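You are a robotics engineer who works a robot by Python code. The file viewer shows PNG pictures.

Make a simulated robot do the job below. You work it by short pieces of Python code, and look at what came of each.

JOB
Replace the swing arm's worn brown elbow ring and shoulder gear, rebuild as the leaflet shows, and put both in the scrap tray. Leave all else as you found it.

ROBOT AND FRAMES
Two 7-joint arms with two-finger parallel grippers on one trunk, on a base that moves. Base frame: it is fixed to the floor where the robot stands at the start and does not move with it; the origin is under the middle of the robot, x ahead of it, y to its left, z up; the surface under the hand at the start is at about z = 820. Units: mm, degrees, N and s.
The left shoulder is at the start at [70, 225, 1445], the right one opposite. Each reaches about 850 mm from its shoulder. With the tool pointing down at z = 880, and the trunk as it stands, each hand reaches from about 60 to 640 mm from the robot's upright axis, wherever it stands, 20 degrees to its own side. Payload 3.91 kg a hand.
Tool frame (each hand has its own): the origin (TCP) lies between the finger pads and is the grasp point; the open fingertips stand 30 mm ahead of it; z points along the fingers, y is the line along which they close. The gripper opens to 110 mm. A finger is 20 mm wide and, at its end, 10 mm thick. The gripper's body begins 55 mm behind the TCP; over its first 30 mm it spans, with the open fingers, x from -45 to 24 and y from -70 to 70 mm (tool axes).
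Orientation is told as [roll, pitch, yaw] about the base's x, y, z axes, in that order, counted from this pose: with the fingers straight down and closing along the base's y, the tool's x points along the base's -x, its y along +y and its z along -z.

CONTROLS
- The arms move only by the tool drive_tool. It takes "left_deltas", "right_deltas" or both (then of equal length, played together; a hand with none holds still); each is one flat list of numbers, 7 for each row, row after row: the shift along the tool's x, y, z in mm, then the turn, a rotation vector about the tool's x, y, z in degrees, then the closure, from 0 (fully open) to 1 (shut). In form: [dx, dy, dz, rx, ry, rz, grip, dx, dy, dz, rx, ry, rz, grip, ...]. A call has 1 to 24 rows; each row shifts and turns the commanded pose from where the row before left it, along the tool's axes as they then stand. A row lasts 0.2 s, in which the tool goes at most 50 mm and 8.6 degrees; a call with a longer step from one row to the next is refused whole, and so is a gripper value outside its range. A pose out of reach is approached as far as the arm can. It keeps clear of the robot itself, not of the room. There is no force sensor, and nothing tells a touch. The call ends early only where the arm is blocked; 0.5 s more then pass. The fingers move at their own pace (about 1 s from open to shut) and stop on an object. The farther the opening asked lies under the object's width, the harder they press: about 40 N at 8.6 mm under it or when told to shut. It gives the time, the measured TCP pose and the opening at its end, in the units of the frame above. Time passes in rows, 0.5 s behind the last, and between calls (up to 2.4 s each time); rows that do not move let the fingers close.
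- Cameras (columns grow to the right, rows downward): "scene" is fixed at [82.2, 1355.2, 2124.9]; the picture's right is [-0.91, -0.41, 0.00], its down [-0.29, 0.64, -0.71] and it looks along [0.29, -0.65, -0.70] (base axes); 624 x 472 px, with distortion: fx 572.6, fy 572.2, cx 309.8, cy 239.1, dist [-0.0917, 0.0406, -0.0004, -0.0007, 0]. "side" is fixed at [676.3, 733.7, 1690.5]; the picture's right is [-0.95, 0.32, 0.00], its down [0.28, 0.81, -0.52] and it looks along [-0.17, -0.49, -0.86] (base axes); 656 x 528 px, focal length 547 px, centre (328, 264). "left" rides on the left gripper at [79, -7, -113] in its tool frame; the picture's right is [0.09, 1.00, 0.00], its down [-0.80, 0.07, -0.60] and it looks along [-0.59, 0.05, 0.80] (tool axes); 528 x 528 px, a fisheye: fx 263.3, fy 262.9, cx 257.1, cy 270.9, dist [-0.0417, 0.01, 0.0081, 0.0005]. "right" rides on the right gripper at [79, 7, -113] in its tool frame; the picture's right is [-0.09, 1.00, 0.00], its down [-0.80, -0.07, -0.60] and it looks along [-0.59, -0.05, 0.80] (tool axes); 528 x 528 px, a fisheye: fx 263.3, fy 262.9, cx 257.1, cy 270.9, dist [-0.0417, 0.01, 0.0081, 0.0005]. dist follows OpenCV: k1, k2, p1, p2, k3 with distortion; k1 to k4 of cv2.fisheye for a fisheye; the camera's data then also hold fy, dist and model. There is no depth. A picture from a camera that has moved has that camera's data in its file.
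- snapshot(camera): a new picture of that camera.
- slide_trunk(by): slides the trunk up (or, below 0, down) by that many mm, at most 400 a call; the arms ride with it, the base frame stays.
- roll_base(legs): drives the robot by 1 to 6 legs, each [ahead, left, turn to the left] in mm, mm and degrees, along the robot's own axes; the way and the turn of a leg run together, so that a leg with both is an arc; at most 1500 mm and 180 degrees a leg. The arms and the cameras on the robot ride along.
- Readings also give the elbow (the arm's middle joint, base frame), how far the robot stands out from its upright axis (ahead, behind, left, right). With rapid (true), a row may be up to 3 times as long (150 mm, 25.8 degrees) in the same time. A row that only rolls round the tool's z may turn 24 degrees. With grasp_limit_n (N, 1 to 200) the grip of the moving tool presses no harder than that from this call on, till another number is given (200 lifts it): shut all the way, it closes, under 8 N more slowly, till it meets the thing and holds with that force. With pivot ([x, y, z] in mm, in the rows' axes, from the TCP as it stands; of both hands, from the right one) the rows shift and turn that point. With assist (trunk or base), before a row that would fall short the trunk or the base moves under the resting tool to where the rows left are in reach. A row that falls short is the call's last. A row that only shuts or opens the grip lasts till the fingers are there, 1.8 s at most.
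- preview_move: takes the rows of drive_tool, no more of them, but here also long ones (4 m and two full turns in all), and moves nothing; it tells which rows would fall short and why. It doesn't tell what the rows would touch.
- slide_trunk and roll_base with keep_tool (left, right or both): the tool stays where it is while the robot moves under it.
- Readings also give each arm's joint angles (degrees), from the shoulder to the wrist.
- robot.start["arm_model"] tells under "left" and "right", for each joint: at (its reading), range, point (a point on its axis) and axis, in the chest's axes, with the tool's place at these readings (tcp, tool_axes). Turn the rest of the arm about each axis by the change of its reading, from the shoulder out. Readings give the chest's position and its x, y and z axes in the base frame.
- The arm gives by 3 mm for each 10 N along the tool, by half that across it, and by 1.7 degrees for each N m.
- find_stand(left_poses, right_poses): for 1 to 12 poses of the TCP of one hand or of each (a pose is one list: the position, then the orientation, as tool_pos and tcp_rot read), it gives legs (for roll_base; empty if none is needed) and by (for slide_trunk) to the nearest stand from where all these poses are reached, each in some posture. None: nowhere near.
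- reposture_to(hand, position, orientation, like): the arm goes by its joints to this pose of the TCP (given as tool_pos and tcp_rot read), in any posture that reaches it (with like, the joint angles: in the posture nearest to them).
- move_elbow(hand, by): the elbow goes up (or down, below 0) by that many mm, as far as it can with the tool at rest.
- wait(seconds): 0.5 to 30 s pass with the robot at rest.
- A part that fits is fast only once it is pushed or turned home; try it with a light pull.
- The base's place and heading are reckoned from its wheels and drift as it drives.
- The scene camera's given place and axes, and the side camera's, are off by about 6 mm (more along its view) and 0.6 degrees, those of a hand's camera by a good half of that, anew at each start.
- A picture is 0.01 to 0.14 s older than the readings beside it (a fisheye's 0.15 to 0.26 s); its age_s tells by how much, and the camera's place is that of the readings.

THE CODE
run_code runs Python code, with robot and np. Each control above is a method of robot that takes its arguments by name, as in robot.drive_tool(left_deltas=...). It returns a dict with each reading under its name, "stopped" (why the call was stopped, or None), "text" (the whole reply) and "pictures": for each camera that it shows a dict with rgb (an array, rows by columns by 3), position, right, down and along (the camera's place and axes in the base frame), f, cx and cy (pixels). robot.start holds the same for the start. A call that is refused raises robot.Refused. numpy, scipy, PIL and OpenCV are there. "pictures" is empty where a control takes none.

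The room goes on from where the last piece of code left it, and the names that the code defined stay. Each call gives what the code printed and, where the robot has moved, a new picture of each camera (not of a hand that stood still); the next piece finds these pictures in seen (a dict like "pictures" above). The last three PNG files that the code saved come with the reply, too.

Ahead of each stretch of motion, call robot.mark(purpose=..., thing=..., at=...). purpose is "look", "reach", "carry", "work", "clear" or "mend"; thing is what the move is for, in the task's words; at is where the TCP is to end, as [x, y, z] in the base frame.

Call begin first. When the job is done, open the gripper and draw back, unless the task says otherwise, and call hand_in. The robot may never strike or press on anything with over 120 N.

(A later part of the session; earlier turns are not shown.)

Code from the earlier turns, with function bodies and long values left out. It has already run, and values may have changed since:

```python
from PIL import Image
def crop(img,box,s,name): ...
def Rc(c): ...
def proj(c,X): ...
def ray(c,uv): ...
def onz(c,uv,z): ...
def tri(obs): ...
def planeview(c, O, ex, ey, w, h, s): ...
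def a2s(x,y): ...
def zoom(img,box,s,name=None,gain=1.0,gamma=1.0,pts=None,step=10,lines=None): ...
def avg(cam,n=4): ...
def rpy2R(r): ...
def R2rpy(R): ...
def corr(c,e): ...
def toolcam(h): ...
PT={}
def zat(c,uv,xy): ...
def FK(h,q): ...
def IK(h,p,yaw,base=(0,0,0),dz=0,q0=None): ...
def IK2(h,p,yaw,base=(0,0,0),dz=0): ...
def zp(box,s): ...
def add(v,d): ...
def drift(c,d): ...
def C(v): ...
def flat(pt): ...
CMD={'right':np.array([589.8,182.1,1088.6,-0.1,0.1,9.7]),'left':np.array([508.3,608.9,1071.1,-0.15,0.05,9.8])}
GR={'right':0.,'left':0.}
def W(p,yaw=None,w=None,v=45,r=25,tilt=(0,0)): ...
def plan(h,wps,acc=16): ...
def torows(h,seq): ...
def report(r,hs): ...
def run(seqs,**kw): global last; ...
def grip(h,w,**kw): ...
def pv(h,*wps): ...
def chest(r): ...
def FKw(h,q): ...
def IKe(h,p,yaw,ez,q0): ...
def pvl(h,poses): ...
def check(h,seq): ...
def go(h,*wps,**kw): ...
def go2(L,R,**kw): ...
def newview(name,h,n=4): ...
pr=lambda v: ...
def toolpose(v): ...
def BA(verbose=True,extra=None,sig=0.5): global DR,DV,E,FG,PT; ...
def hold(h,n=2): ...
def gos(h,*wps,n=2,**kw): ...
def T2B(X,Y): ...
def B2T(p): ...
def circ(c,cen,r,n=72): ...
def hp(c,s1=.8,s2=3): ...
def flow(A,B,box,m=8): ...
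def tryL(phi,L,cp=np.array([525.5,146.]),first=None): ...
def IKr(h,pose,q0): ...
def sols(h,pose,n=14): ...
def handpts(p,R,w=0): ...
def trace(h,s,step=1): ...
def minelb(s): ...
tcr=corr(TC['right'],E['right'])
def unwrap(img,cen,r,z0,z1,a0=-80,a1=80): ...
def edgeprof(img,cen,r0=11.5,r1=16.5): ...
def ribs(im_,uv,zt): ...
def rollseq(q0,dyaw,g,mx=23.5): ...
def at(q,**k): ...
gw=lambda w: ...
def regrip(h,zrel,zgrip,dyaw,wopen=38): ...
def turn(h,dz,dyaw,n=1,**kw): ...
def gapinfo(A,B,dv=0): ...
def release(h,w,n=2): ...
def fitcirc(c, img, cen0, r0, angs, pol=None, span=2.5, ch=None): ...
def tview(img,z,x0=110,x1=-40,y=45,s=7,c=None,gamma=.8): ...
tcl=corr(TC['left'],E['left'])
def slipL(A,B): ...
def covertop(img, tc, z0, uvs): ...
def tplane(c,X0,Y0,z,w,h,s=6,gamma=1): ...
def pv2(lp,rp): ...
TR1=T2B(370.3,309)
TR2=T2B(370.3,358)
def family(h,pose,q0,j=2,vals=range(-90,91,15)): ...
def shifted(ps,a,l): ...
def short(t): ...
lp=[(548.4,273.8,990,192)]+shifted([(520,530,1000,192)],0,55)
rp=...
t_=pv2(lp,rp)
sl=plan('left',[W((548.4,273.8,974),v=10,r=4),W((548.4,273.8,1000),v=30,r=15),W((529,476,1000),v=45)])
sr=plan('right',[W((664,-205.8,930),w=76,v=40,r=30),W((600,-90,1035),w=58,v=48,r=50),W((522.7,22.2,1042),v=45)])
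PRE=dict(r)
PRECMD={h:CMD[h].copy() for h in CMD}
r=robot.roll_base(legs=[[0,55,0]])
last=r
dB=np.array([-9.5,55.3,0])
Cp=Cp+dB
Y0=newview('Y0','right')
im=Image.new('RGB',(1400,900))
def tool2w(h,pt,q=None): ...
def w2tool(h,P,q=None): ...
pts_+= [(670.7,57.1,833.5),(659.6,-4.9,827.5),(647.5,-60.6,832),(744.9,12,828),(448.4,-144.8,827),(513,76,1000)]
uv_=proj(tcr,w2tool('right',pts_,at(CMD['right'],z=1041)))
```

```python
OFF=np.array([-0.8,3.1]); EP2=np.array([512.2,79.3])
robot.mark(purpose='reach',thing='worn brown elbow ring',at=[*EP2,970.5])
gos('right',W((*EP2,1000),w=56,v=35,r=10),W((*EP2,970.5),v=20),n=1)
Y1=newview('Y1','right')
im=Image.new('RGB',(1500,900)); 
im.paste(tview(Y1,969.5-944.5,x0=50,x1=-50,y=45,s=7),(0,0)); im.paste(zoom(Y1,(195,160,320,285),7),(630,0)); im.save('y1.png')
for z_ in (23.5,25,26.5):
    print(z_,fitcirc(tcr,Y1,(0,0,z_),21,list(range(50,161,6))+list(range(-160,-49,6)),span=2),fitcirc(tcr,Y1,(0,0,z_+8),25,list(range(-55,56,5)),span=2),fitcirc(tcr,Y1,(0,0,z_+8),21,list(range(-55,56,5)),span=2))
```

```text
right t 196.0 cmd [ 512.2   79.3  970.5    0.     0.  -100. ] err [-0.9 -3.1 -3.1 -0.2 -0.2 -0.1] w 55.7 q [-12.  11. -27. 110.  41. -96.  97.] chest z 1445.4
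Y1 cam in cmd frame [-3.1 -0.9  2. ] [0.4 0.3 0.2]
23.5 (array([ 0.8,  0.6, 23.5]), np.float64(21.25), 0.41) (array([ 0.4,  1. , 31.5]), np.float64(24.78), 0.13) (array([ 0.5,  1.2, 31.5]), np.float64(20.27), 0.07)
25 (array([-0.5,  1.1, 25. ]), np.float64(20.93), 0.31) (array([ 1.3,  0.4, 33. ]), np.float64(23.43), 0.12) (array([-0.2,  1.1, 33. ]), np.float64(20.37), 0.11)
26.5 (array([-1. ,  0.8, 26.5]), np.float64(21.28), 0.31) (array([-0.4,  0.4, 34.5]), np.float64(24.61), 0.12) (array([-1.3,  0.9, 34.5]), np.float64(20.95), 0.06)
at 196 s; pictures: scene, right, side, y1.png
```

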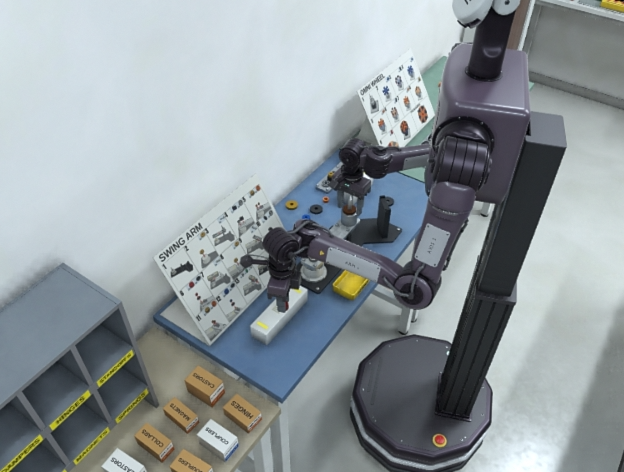

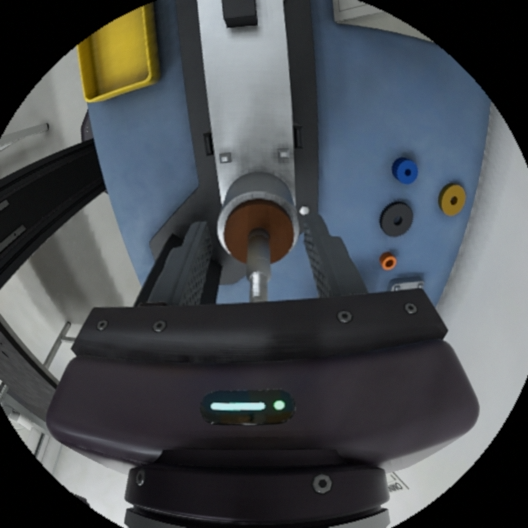

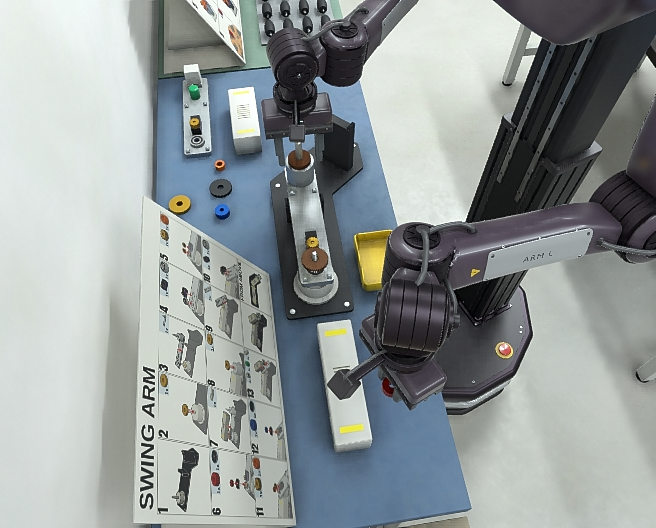

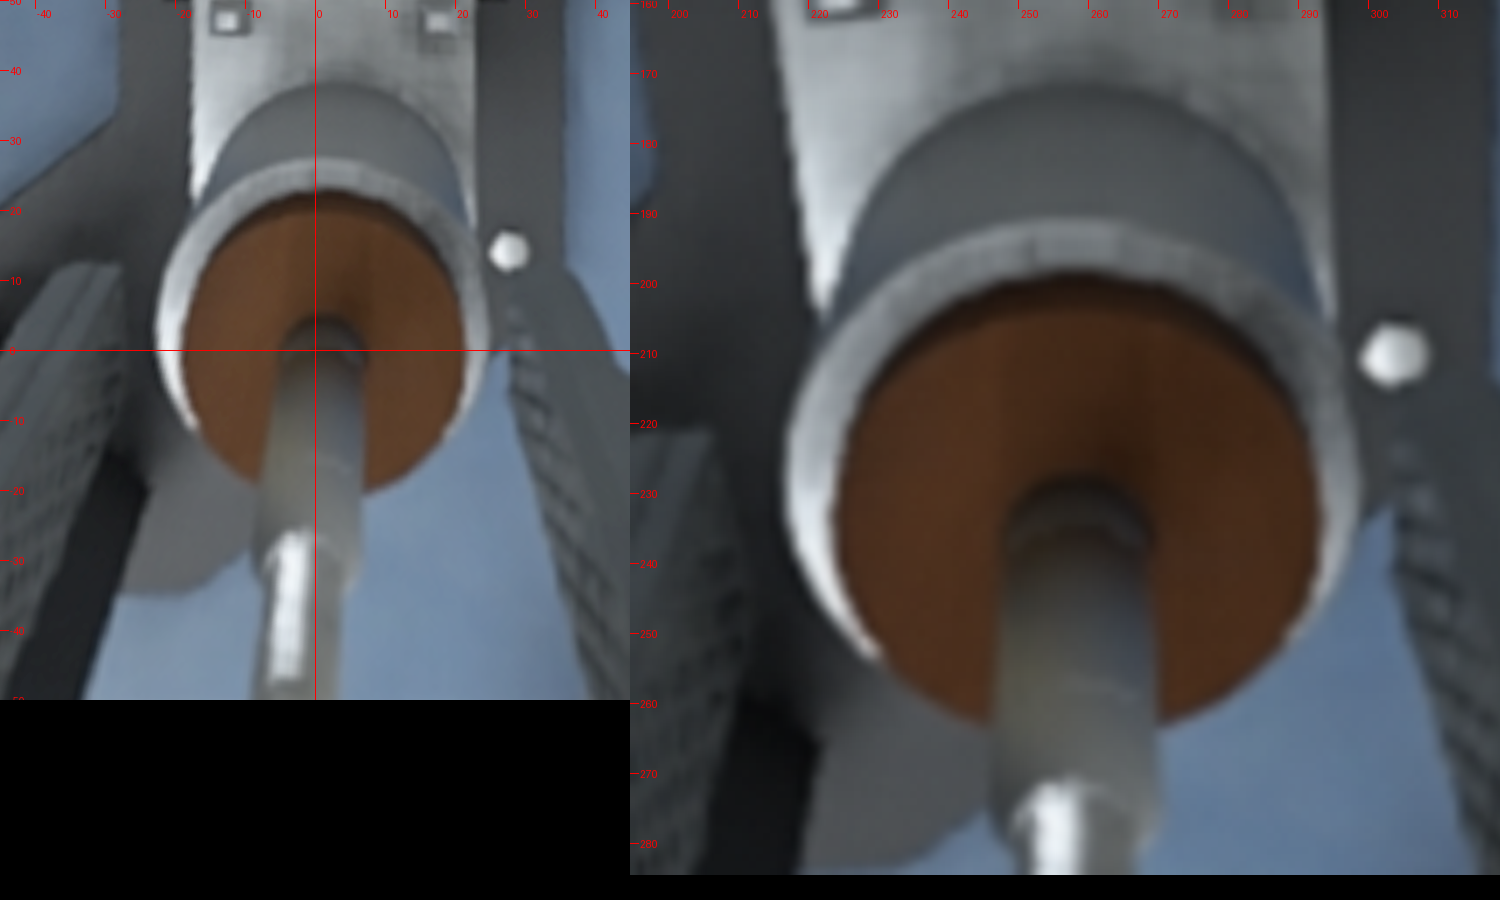

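```python
q=CMD['right'].copy(); q[:2]+=0.8*np.array([.985,-.174]); q[2]+=0.7
r=run({'right':[(q,GR['right']),(q,1.0)]})
Y2=newview('Y2','right'); zoom(Y2,(195,160,320,285),7,'y2.png');
```

```text
right t 197.4 cmd [ 513.    79.2  971.2    0.     0.  -100. ] err [-0.3 -2.7 -0.9 -0.1 -0.3 -0.2] w 40.6 q [-12.  11. -27. 110.  41. -96.  97.] chest z 1445.5
Y2 cam in cmd frame [-3.   0.1  1.4] [ 0.3  0.1 -0.1]
at 197 s; pictures: scene, right, side, y2.png
```

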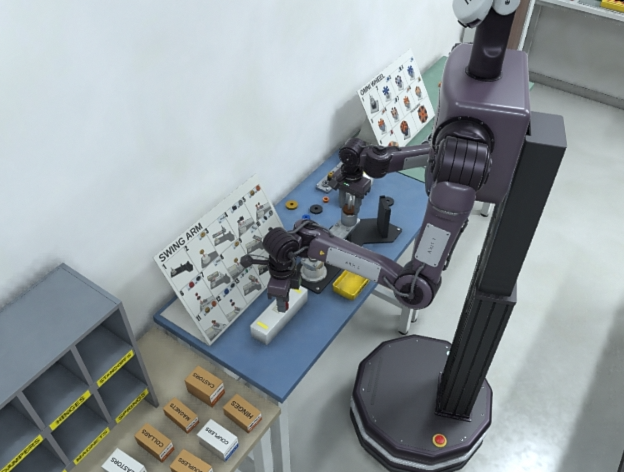

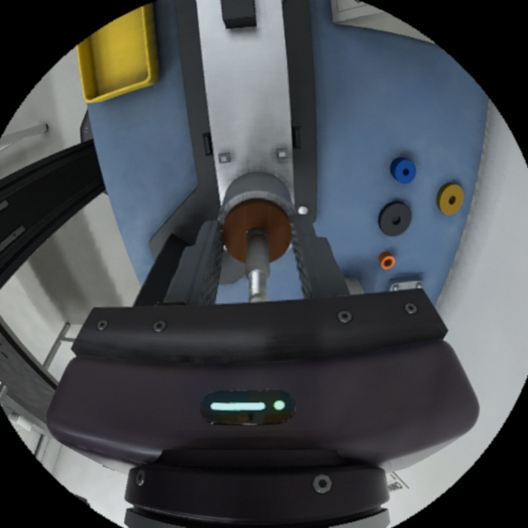

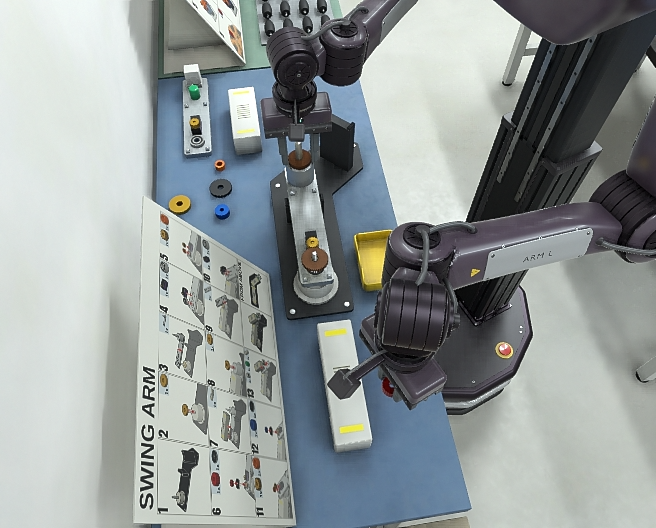

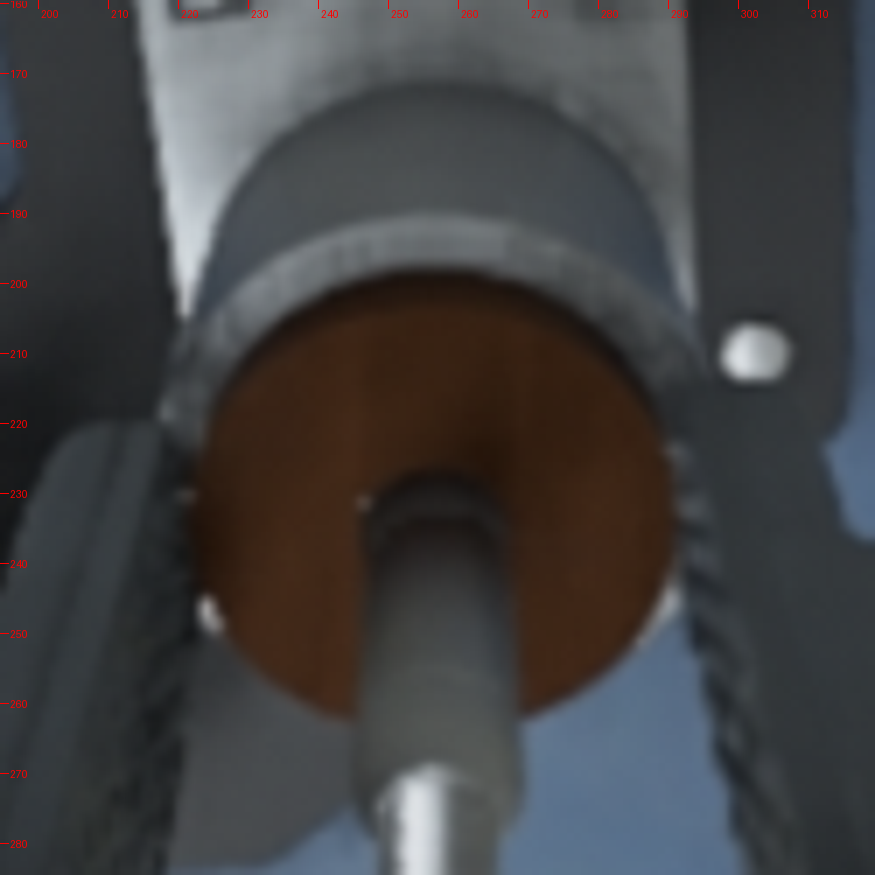

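```python
RINGCMD=CMD['right'].copy()
robot.mark(purpose='carry',thing='worn brown elbow ring to the scrap tray',at=[*(TR1+OFF),857])
gos('right',W((512.9,79.2,985),v=7),n=1)
Y3=newview('Y3','right'); print(flow(Y2,Y3,(232,195,282,215)),flow(Y2,Y3,(292,200,312,220)),flow(Y2,Y3,(215,148,290,170)))
zoom(Y3,(195,140,320,285),6,'y3.png');
```

```text
right t 198.5 cmd [ 512.9   79.2  985.     0.     0.  -100. ] err [ 0.  -2.2 -1.6 -0.1 -0.3 -0.2] w 40.6 q [-12.  13. -28. 112.  41. -98.  99.] chest z 1445.4
Y3 cam in cmd frame [-3.3 -0.9  1.9] [0.3 0.2 0.1]
([-0.06, 0.27], 0.93) ([-1.88, -4.71], 0.93) ([1.2, -3.25], 0.66)
at 199 s; pictures: scene, right, side, y3.png
```

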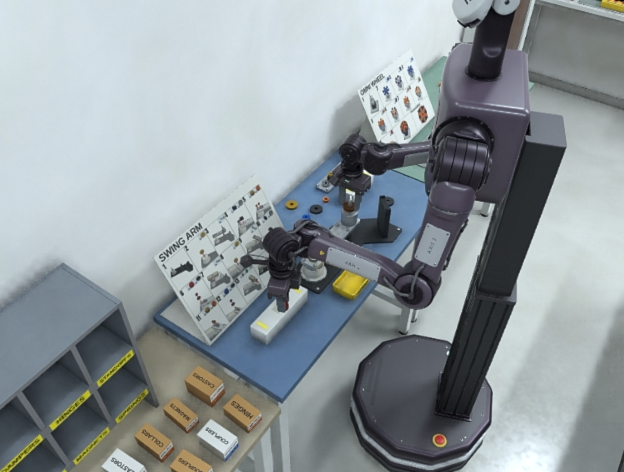

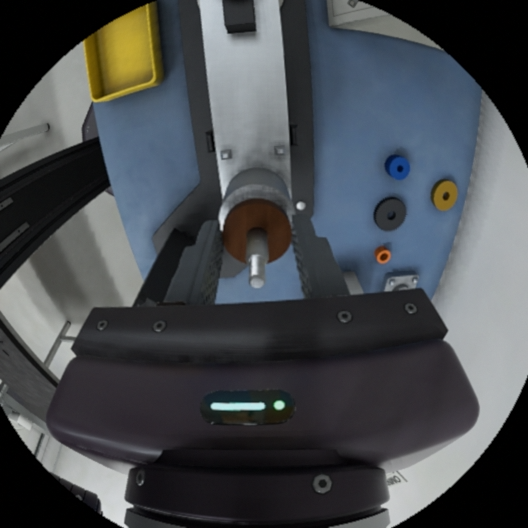

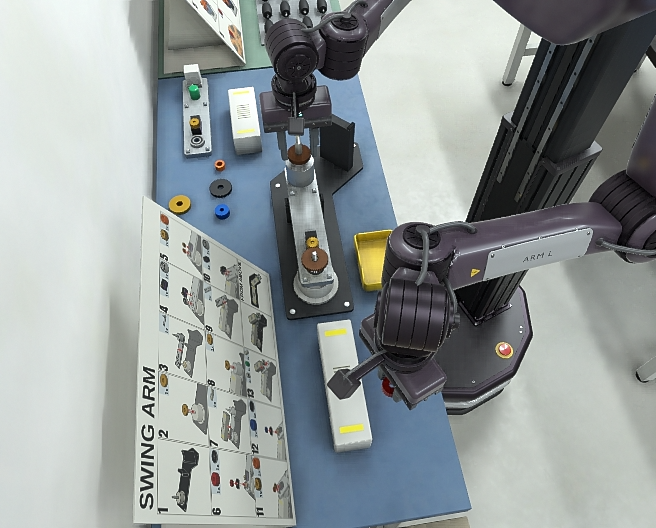

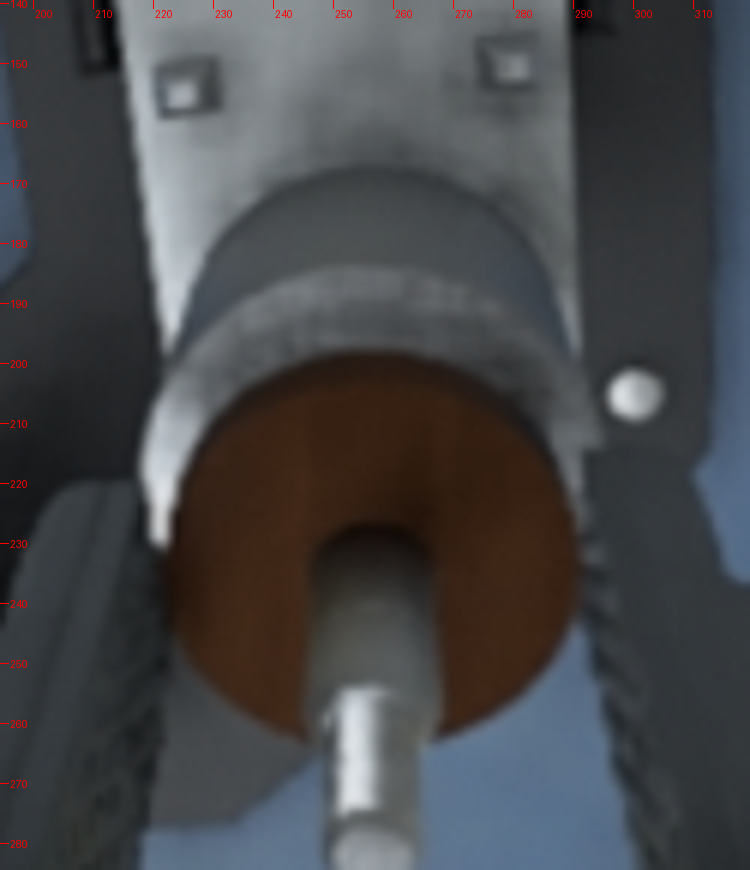

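```python
T1=TR1+OFF
gos('right',W((512.3,79.3,1022),v=14,r=3),W((512.2,79.3,1050),v=22,r=10),W((440,200,1010),v=45,r=45),W((*T1,950),v=40,r=30),W((*T1,890),v=30),n=1)
Y4=newview('Y4','right')
tview(Y4,889-845.5,x0=100,x1=-50,y=55,s=6).save('y4.png')
```

```text
right t 202.5 cmd [ 418.4  241.6  890.     0.     0.  -100. ] err [-0.2 -2.7  2.2 -0.1 -0.3 -0.2] w 40.6 q [ -8.   2. -52.  90.  36. -82. 126.] chest z 1444.1
Y4 cam in cmd frame [-4.5  1.3  0. ] [ 0.3  0.2 -0.1]
at 203 s; pictures: scene, right, side, y4.png
```

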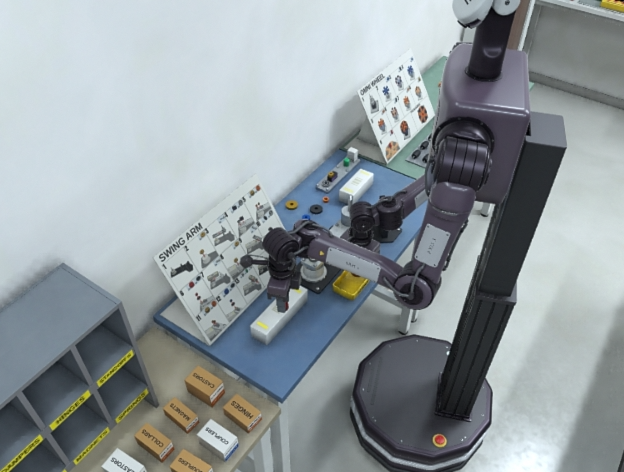

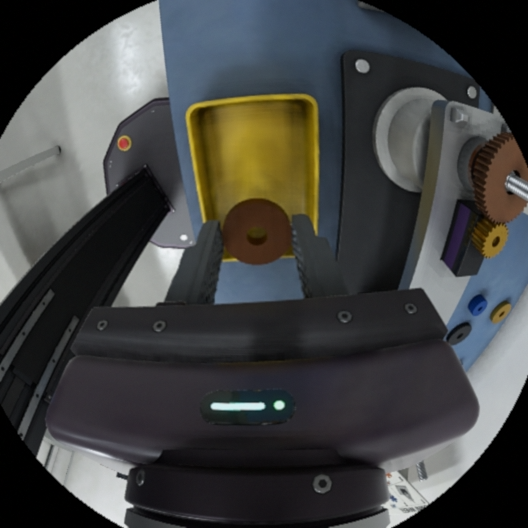

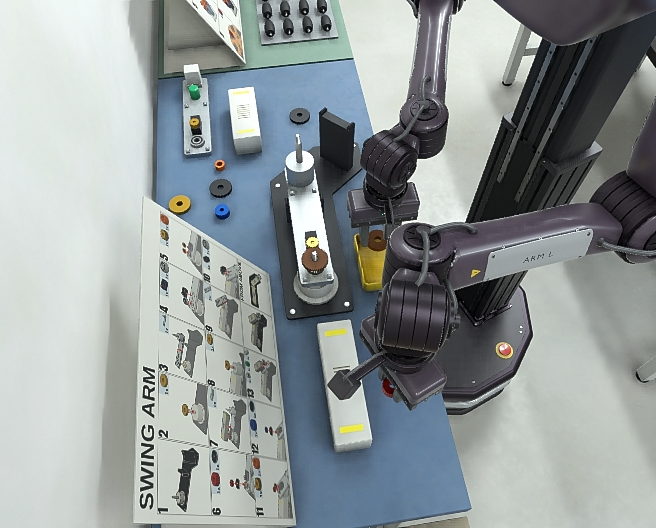

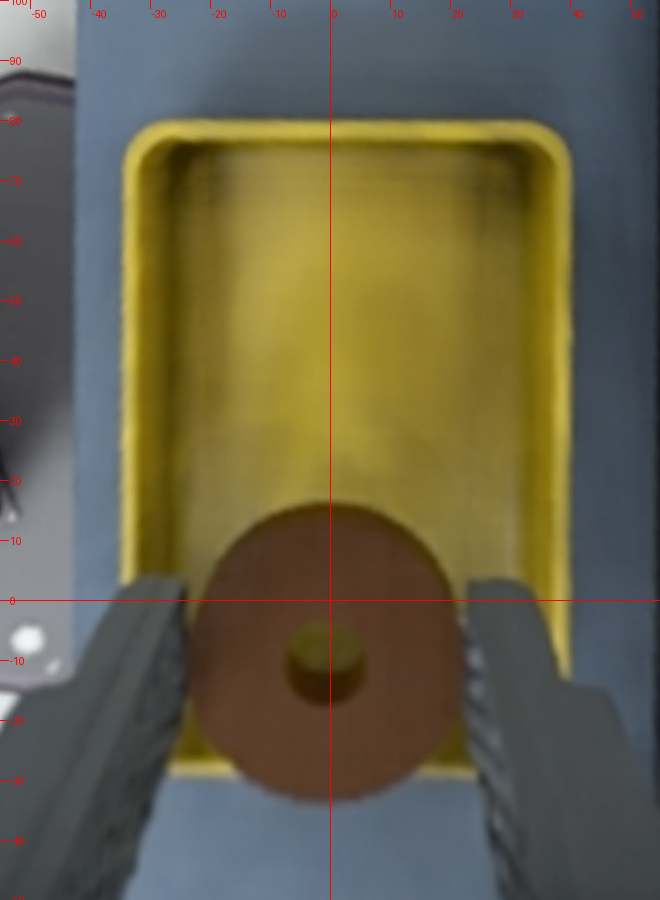

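```python
TX=np.array([.174,.985]); TY=np.array([.985,-.174])
T1=T1+2.7*TY-0.5*TX
gos('right',W((*T1,878),v=15,r=3),W((*T1,855.5),v=12),n=1)
robot.mark(purpose='clear',thing='worn brown elbow ring in the scrap tray',at=[*T1,856])
release('right',45,n=1)
Y5=newview('Y5','right'); zoom(Y5,(160,90,360,290),4.5,'y5.png');
```

```text
right t 203.7 cmd [ 420.9  240.7  855.5    0.     0.  -100. ] err [-0.1 -2.4  2.5 -0.1 -0.3 -0.2] w 40.6 q [ -9.  -1. -47.  83.  33. -76. 124.] chest z 1445.7
right t 204.4 cmd [ 420.9  240.7  855.5    0.     0.  -100. ] err [ 0.2 -3.4 -2.3 -0.1 -0.3 -0.2] w 44.8 q [ -9.  -2. -47.  82.  33. -75. 124.] chest z 1445.0
Y5 cam in cmd frame [-2.4  1.1  1.9] [ 0.4  0.2 -0. ]
at 204 s; pictures: scene, right, side, y5.png
```

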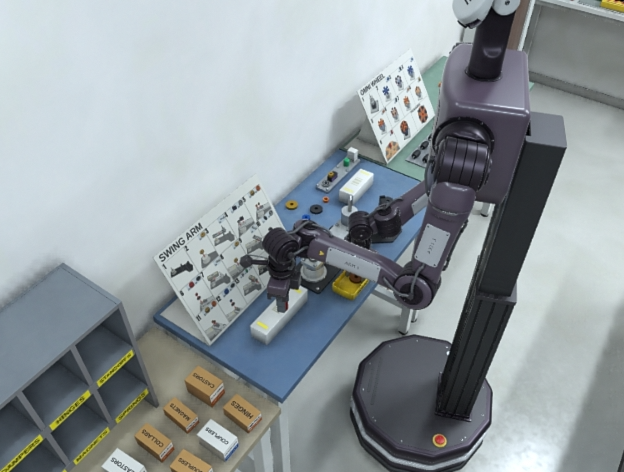

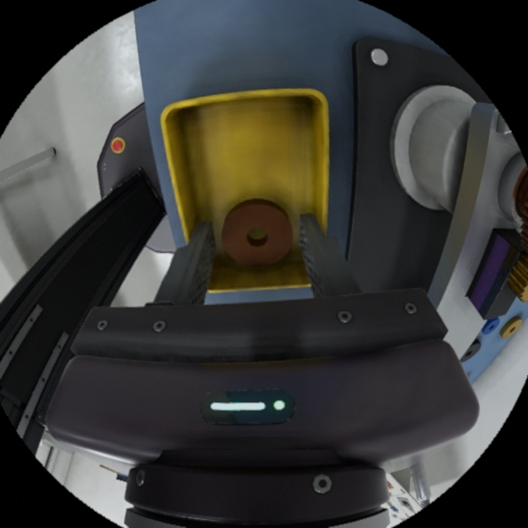

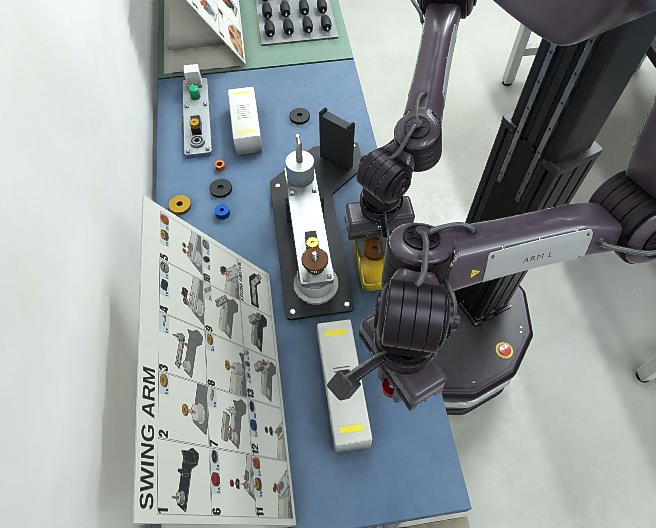

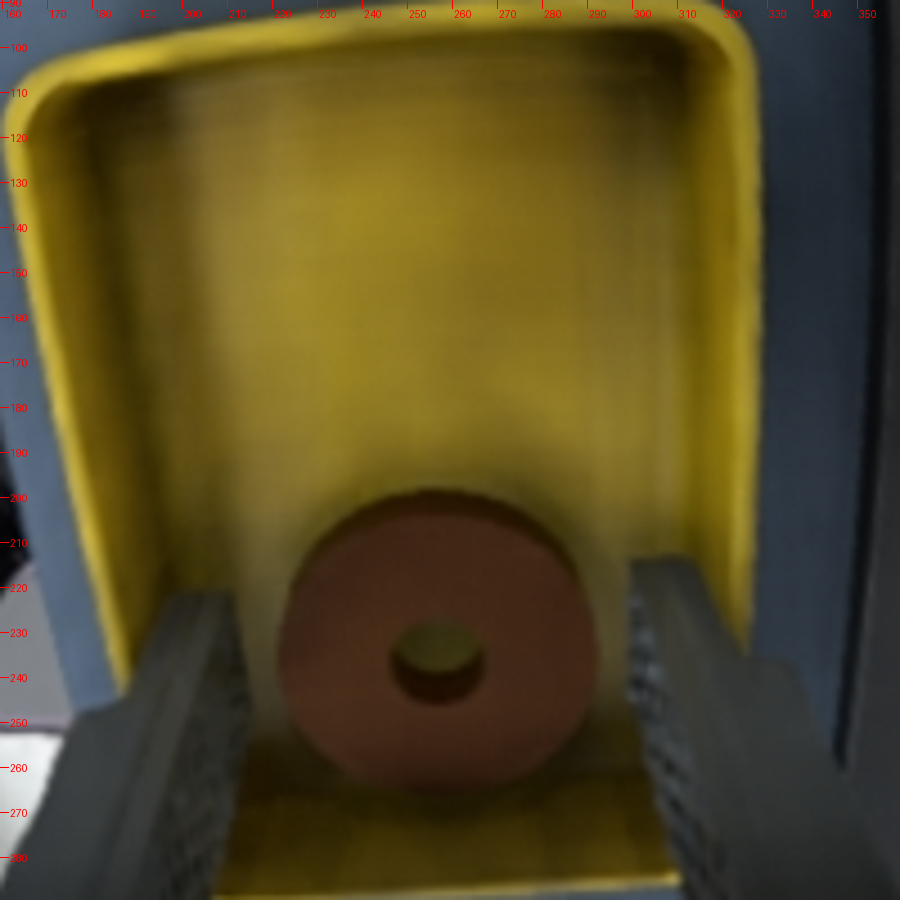

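```python
SP2=np.array([547.4,275.0])
robot.mark(purpose='reach',thing='worn brown shoulder gear',at=[*SP2,943])
gos('right',W((*T1,890),v=20,r=5),W((T1[0]+15,T1[1]+3,985),w=58,v=45,r=35),W((*SP2,990),v=40,r=15),W((*SP2,968),v=25),n=1)
Y6=newview('Y6','right')
im=Image.new('RGB',(1500,900)); 
im.paste(tview(Y6,967.5-920,x0=50,x1=-50,y=45,s=7),(0,0)); im.paste(zoom(Y6,(195,160,320,285),7),(630,0)); im.save('y6.png')
```

```text
right t 207.0 cmd [ 547.4  275.   968.     0.     0.  -100. ] err [ 2.2 -2.2 -2.5 -0.3 -0.4 -0.2] w 57.8 q [ 10.  -7. -44.  81.  36. -94. 118.] chest z 1445.2
Y6 cam in cmd frame [-0.9  2.7  1.9] [0.4 0.3 0. ]
at 207 s; pictures: scene, right, side, y6.png
```

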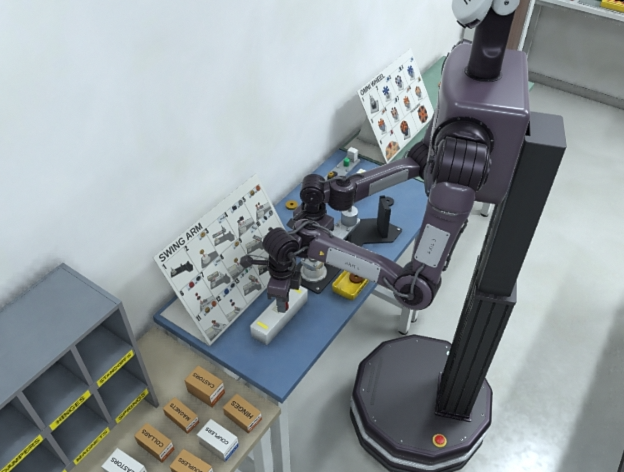

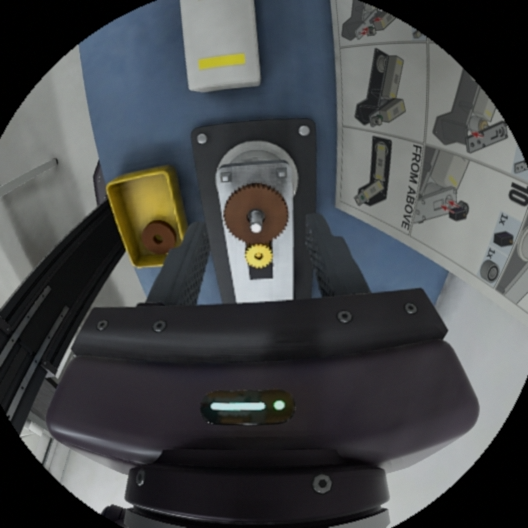

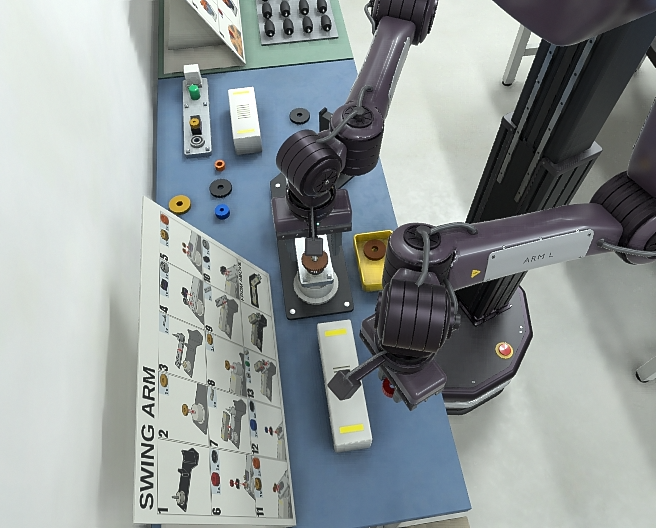

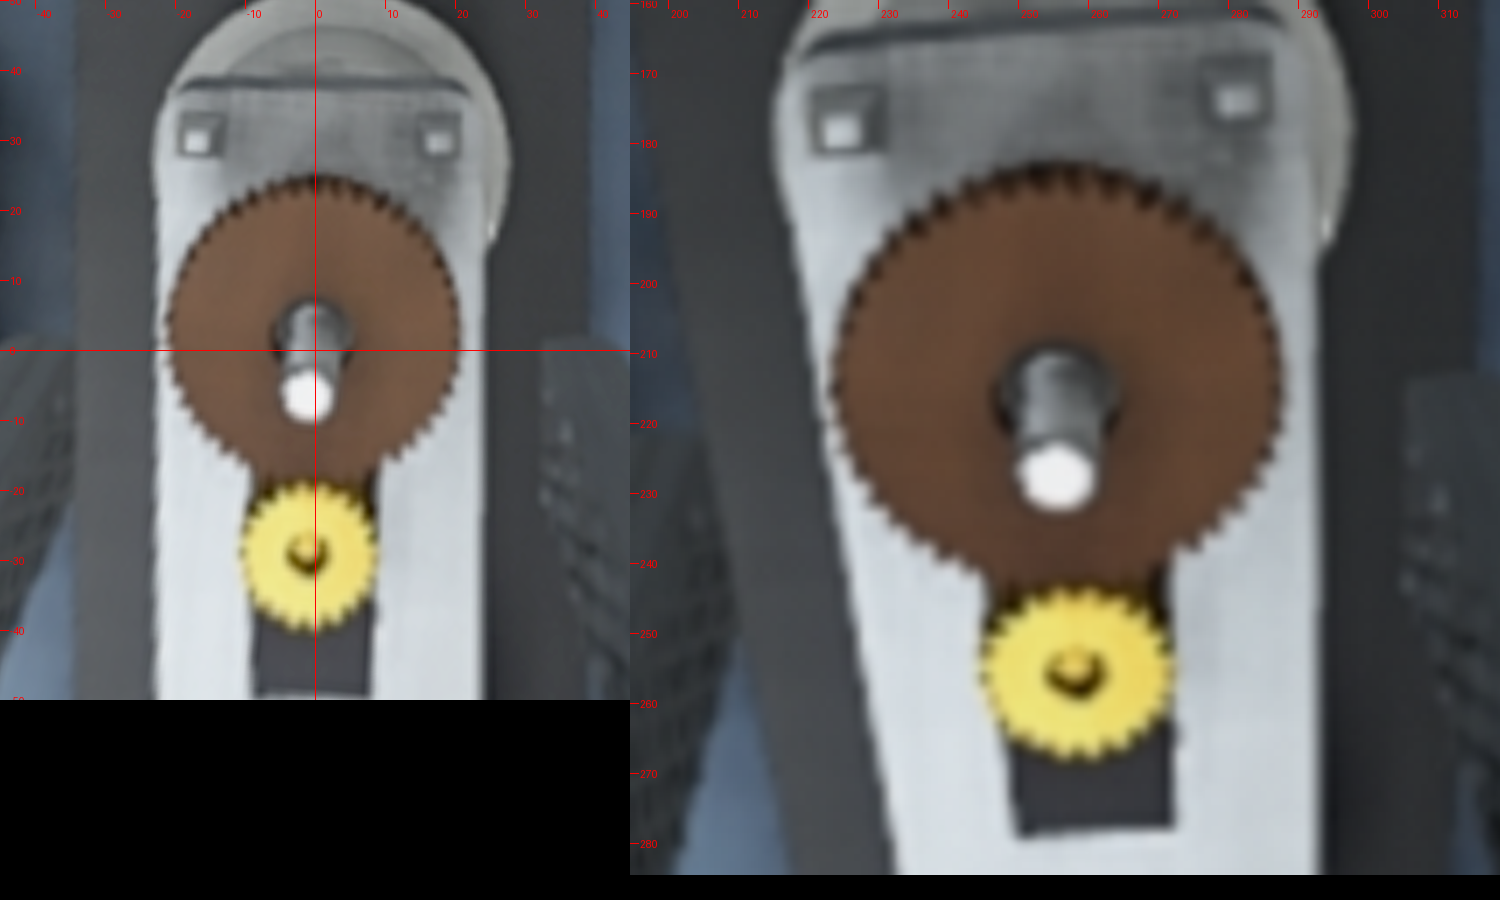

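```python
SP2=SP2+1.5*TX-0.4*TY; print(SP2)
gos('right',W((*SP2,943),w=54,v=18),n=1)
Y7=newview('Y7','right')
print(fitcirc(tcr,Y7,(0,0,22),21,list(range(55,141,3))+list(range(-140,-54,3)),span=2.5))
print(fitcirc(tcr,Y6,(1.5,-.4,47),21,list(range(55,141,3))+list(range(-140,-54,3)),span=2.5))
im=Image.new('RGB',(1500,900)); 
im.paste(tview(Y7,22,x0=50,x1=-50,y=45,s=7),(0,0)); im.paste(zoom(Y7,(195,160,320,285),7),(630,0)); im.save('y7.png')
```

```text
[547.3 276.5]
right t 208.5 cmd [ 547.3  276.5  943.     0.     0.  -100. ] err [ 1.9 -2.1 -2.3  0.  -0.1 -0.1] w 54.1 q [  8.  -8. -40.  78.  25. -90. 126.] chest z 1445.4
Y7 cam in cmd frame [-3.5  3.7  1.7] [0.1 0.3 0. ]
(array([ 0.4,  0. , 22. ]), np.float64(21.72), 0.18)
(array([ 3. , -0.2, 47. ]), np.float64(21.25), 0.2)
at 208 s; pictures: scene, right, side, y7.png
```

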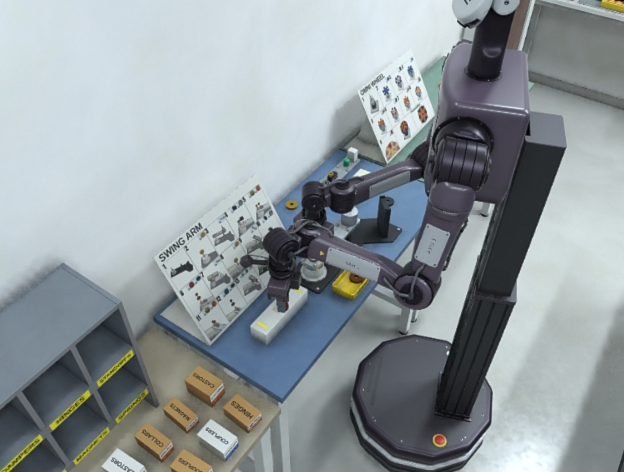

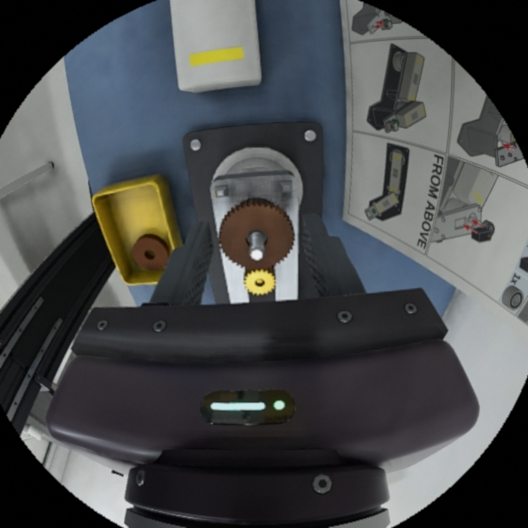

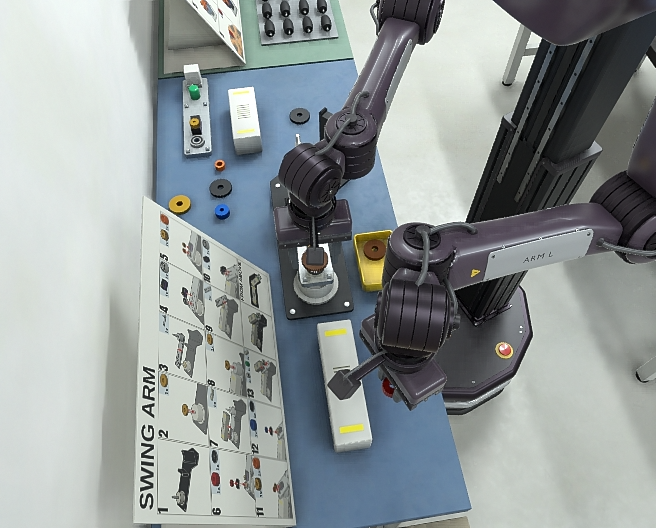

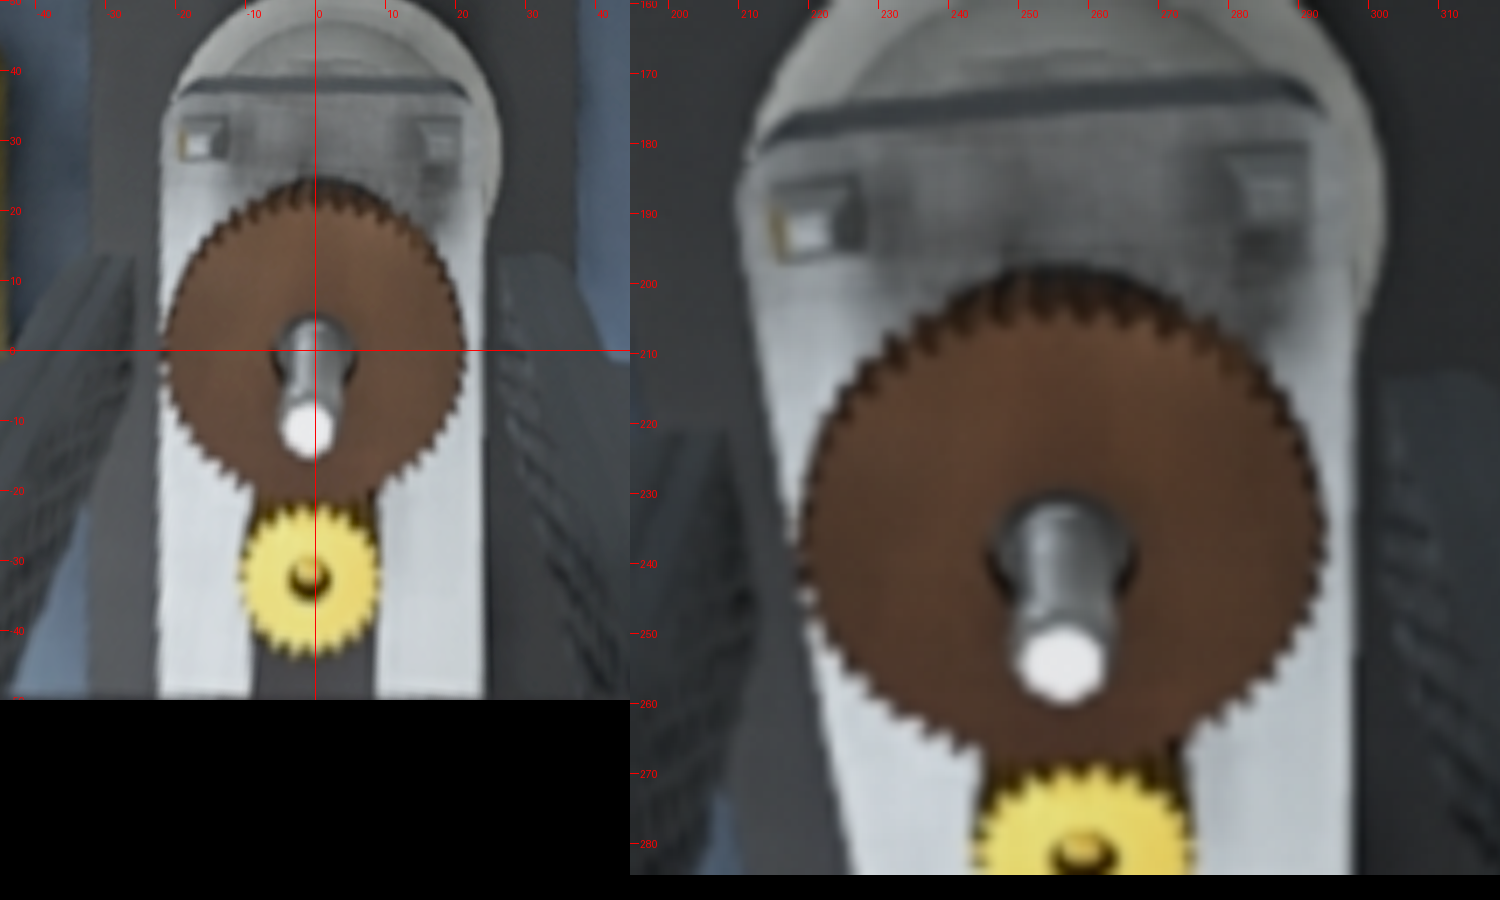

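```python
grip('right',0)
assert 38<last['right_grip_width']<43
GEARCMD=CMD['right'].copy(); Y8=newview('Y8','right')
T2=T1+50*TX
robot.mark(purpose='carry',thing='worn brown shoulder gear to the scrap tray',at=[*T2,853])
gos('right',W((*SP2,957),v=7,r=2),W((*SP2,985),v=20,r=10),W((*T2,975),v=40,r=30),W((*T2,888),v=35),n=1)
Y9=newview('Y9','right')
tview(Y9,887-845.5,x0=50,x1=-100,y=55,s=6).save('y9.png')
```

```text
right t 209.7 cmd [ 547.3  276.5  943.     0.     0.  -100. ] err [ 0.9 -3.2 -2.  -0.3 -0.4  0. ] w 41.1 q [  9.  -8. -40.  78.  25. -90. 126.] chest z 1445.5
Y8 cam in cmd frame [-4.1  3.   2.6] [0.4 0.3 0. ]
right t 212.3 cmd [ 429.6  289.9  888.     0.     0.  -100. ] err [ 2.4 -2.7 -1.3 -0.3 -0.4  0. ] w 41.1 q [ -2.  -4. -53.  80.  31. -81. 132.] chest z 1444.8
Y9 cam in cmd frame [-2.9  3.   0.6] [0.4 0.3 0.1]
at 212 s; pictures: scene, right, side, y9.png
```

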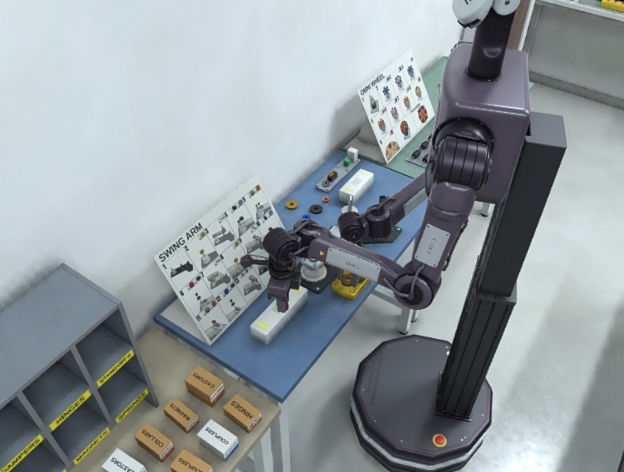

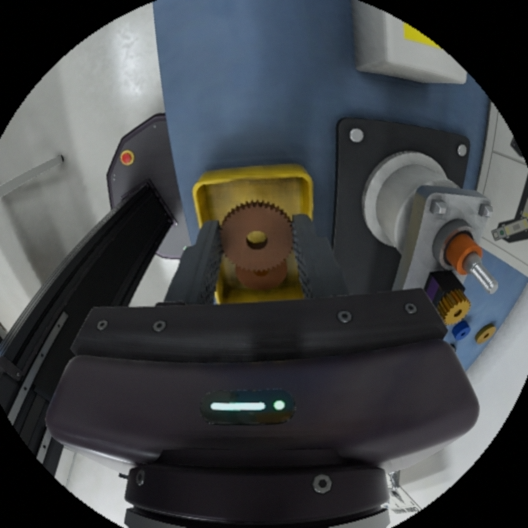

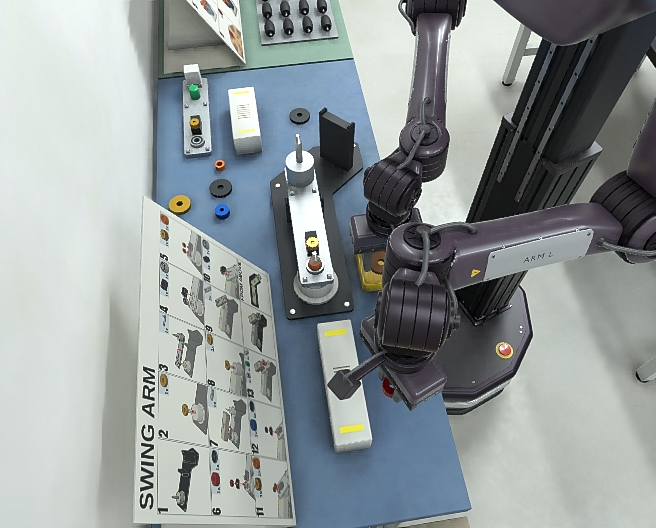

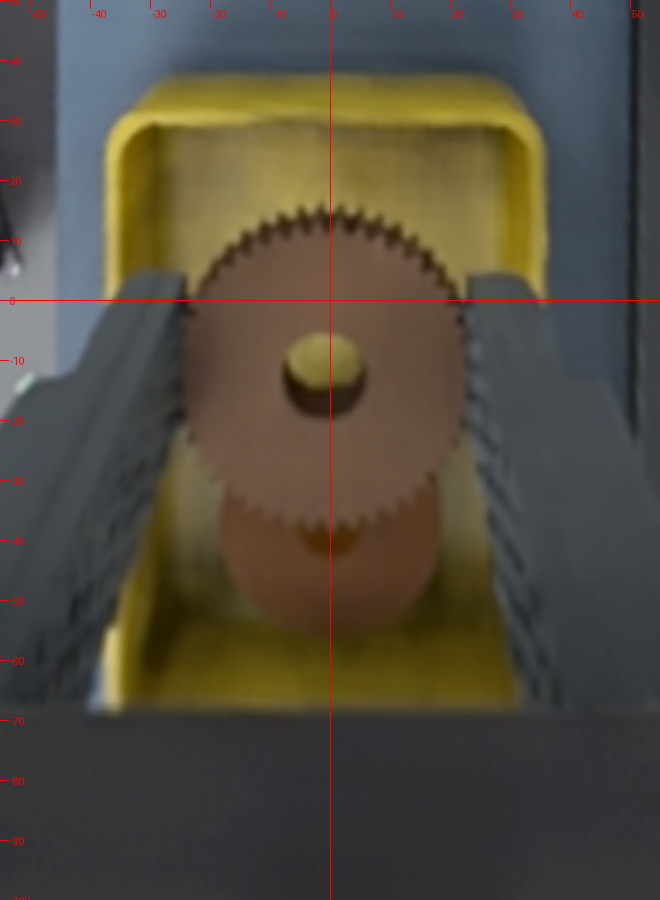

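```python
T2=T2+1.5*TX-0.8*TY
gos('right',W((*T2,876),v=15,r=3),W((*T2,854),v=12),n=1)
robot.mark(purpose='clear',thing='worn brown shoulder gear in the scrap tray',at=[*T2,890])
release('right',46,n=1)
NG=np.array([448.4,-144.8])+OFF+np.array([0,1.0])
robot.mark(purpose='reach',thing='new dark shoulder gear',at=[*NG,852])
wps=[W((*T2,890),v=20,r=5),W((432,200,985),w=60,v=45,r=50),W((440,60,1005),yaw=-90,v=48,r=40),W((455,-60,1005),yaw=-70,v=48,r=40),W((*NG,950),yaw=-55,v=45,r=35),W((*NG,885),v=35)]
gos('right',*wps,n=1)
Z0=newview('Z0','right')
im=Image.new('RGB',(1500,900)); 
im.paste(tview(Z0,884-827,x0=50,x1=-50,y=45,s=7),(0,0)); im.paste(zoom(Z0,(195,150,320,275),7,gamma=.7),(630,0)); im.save('z0.png')
print(fitcirc(tcr,Z0,(0,0,57),21.5,list(range(55,306,3)),span=4))
```

```text
right t 213.7 cmd [ 429.1  291.5  854.     0.     0.  -100. ] err [ 0.9  0.2  0.7 -0.3 -0.4  0. ] w 41.1 q [ -3.  -7. -50.  73.  25. -76. 135.] chest z 1444.8
right t 214.7 cmd [ 429.1  291.5  854.     0.     0.  -100. ] err [ 1.3 -0.3  0.2 -0.2 -0.1 -0.2] w 46.2 q [ -3.  -6. -50.  73.  25. -75. 135.] chest z 1444.7
Traceback (most recent call last):
  File "code101", line 8, in <module>
    gos('right',*wps,n=1)
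    ~~~^^^^^^^^^^^^^^^^^^
  File "code23", line 9, in gos
    s=plan(h,list(wps)); check(h,s); return run({h:s+[s[-1]]*n},**kw)
                         ~~~~~^^^^^
  File "code17", line 7, in check
    if 'every row is in reach' not in t: raise RuntimeError('preview: '+t)
                                         ^^^^^^^^^^^^^^^^^^^^^^^^^^^^^^^^^
RuntimeError: preview: right hand would fall short: row 14, 16, 17 (row 14: the arm would meet the robot's body; short by 31.0 mm and 5.0 degrees; another posture of the arm reaches the last pose; with assist the robot looks for a place from which the rows are in reach)
at 215 s; pictures: scene, right, side
```

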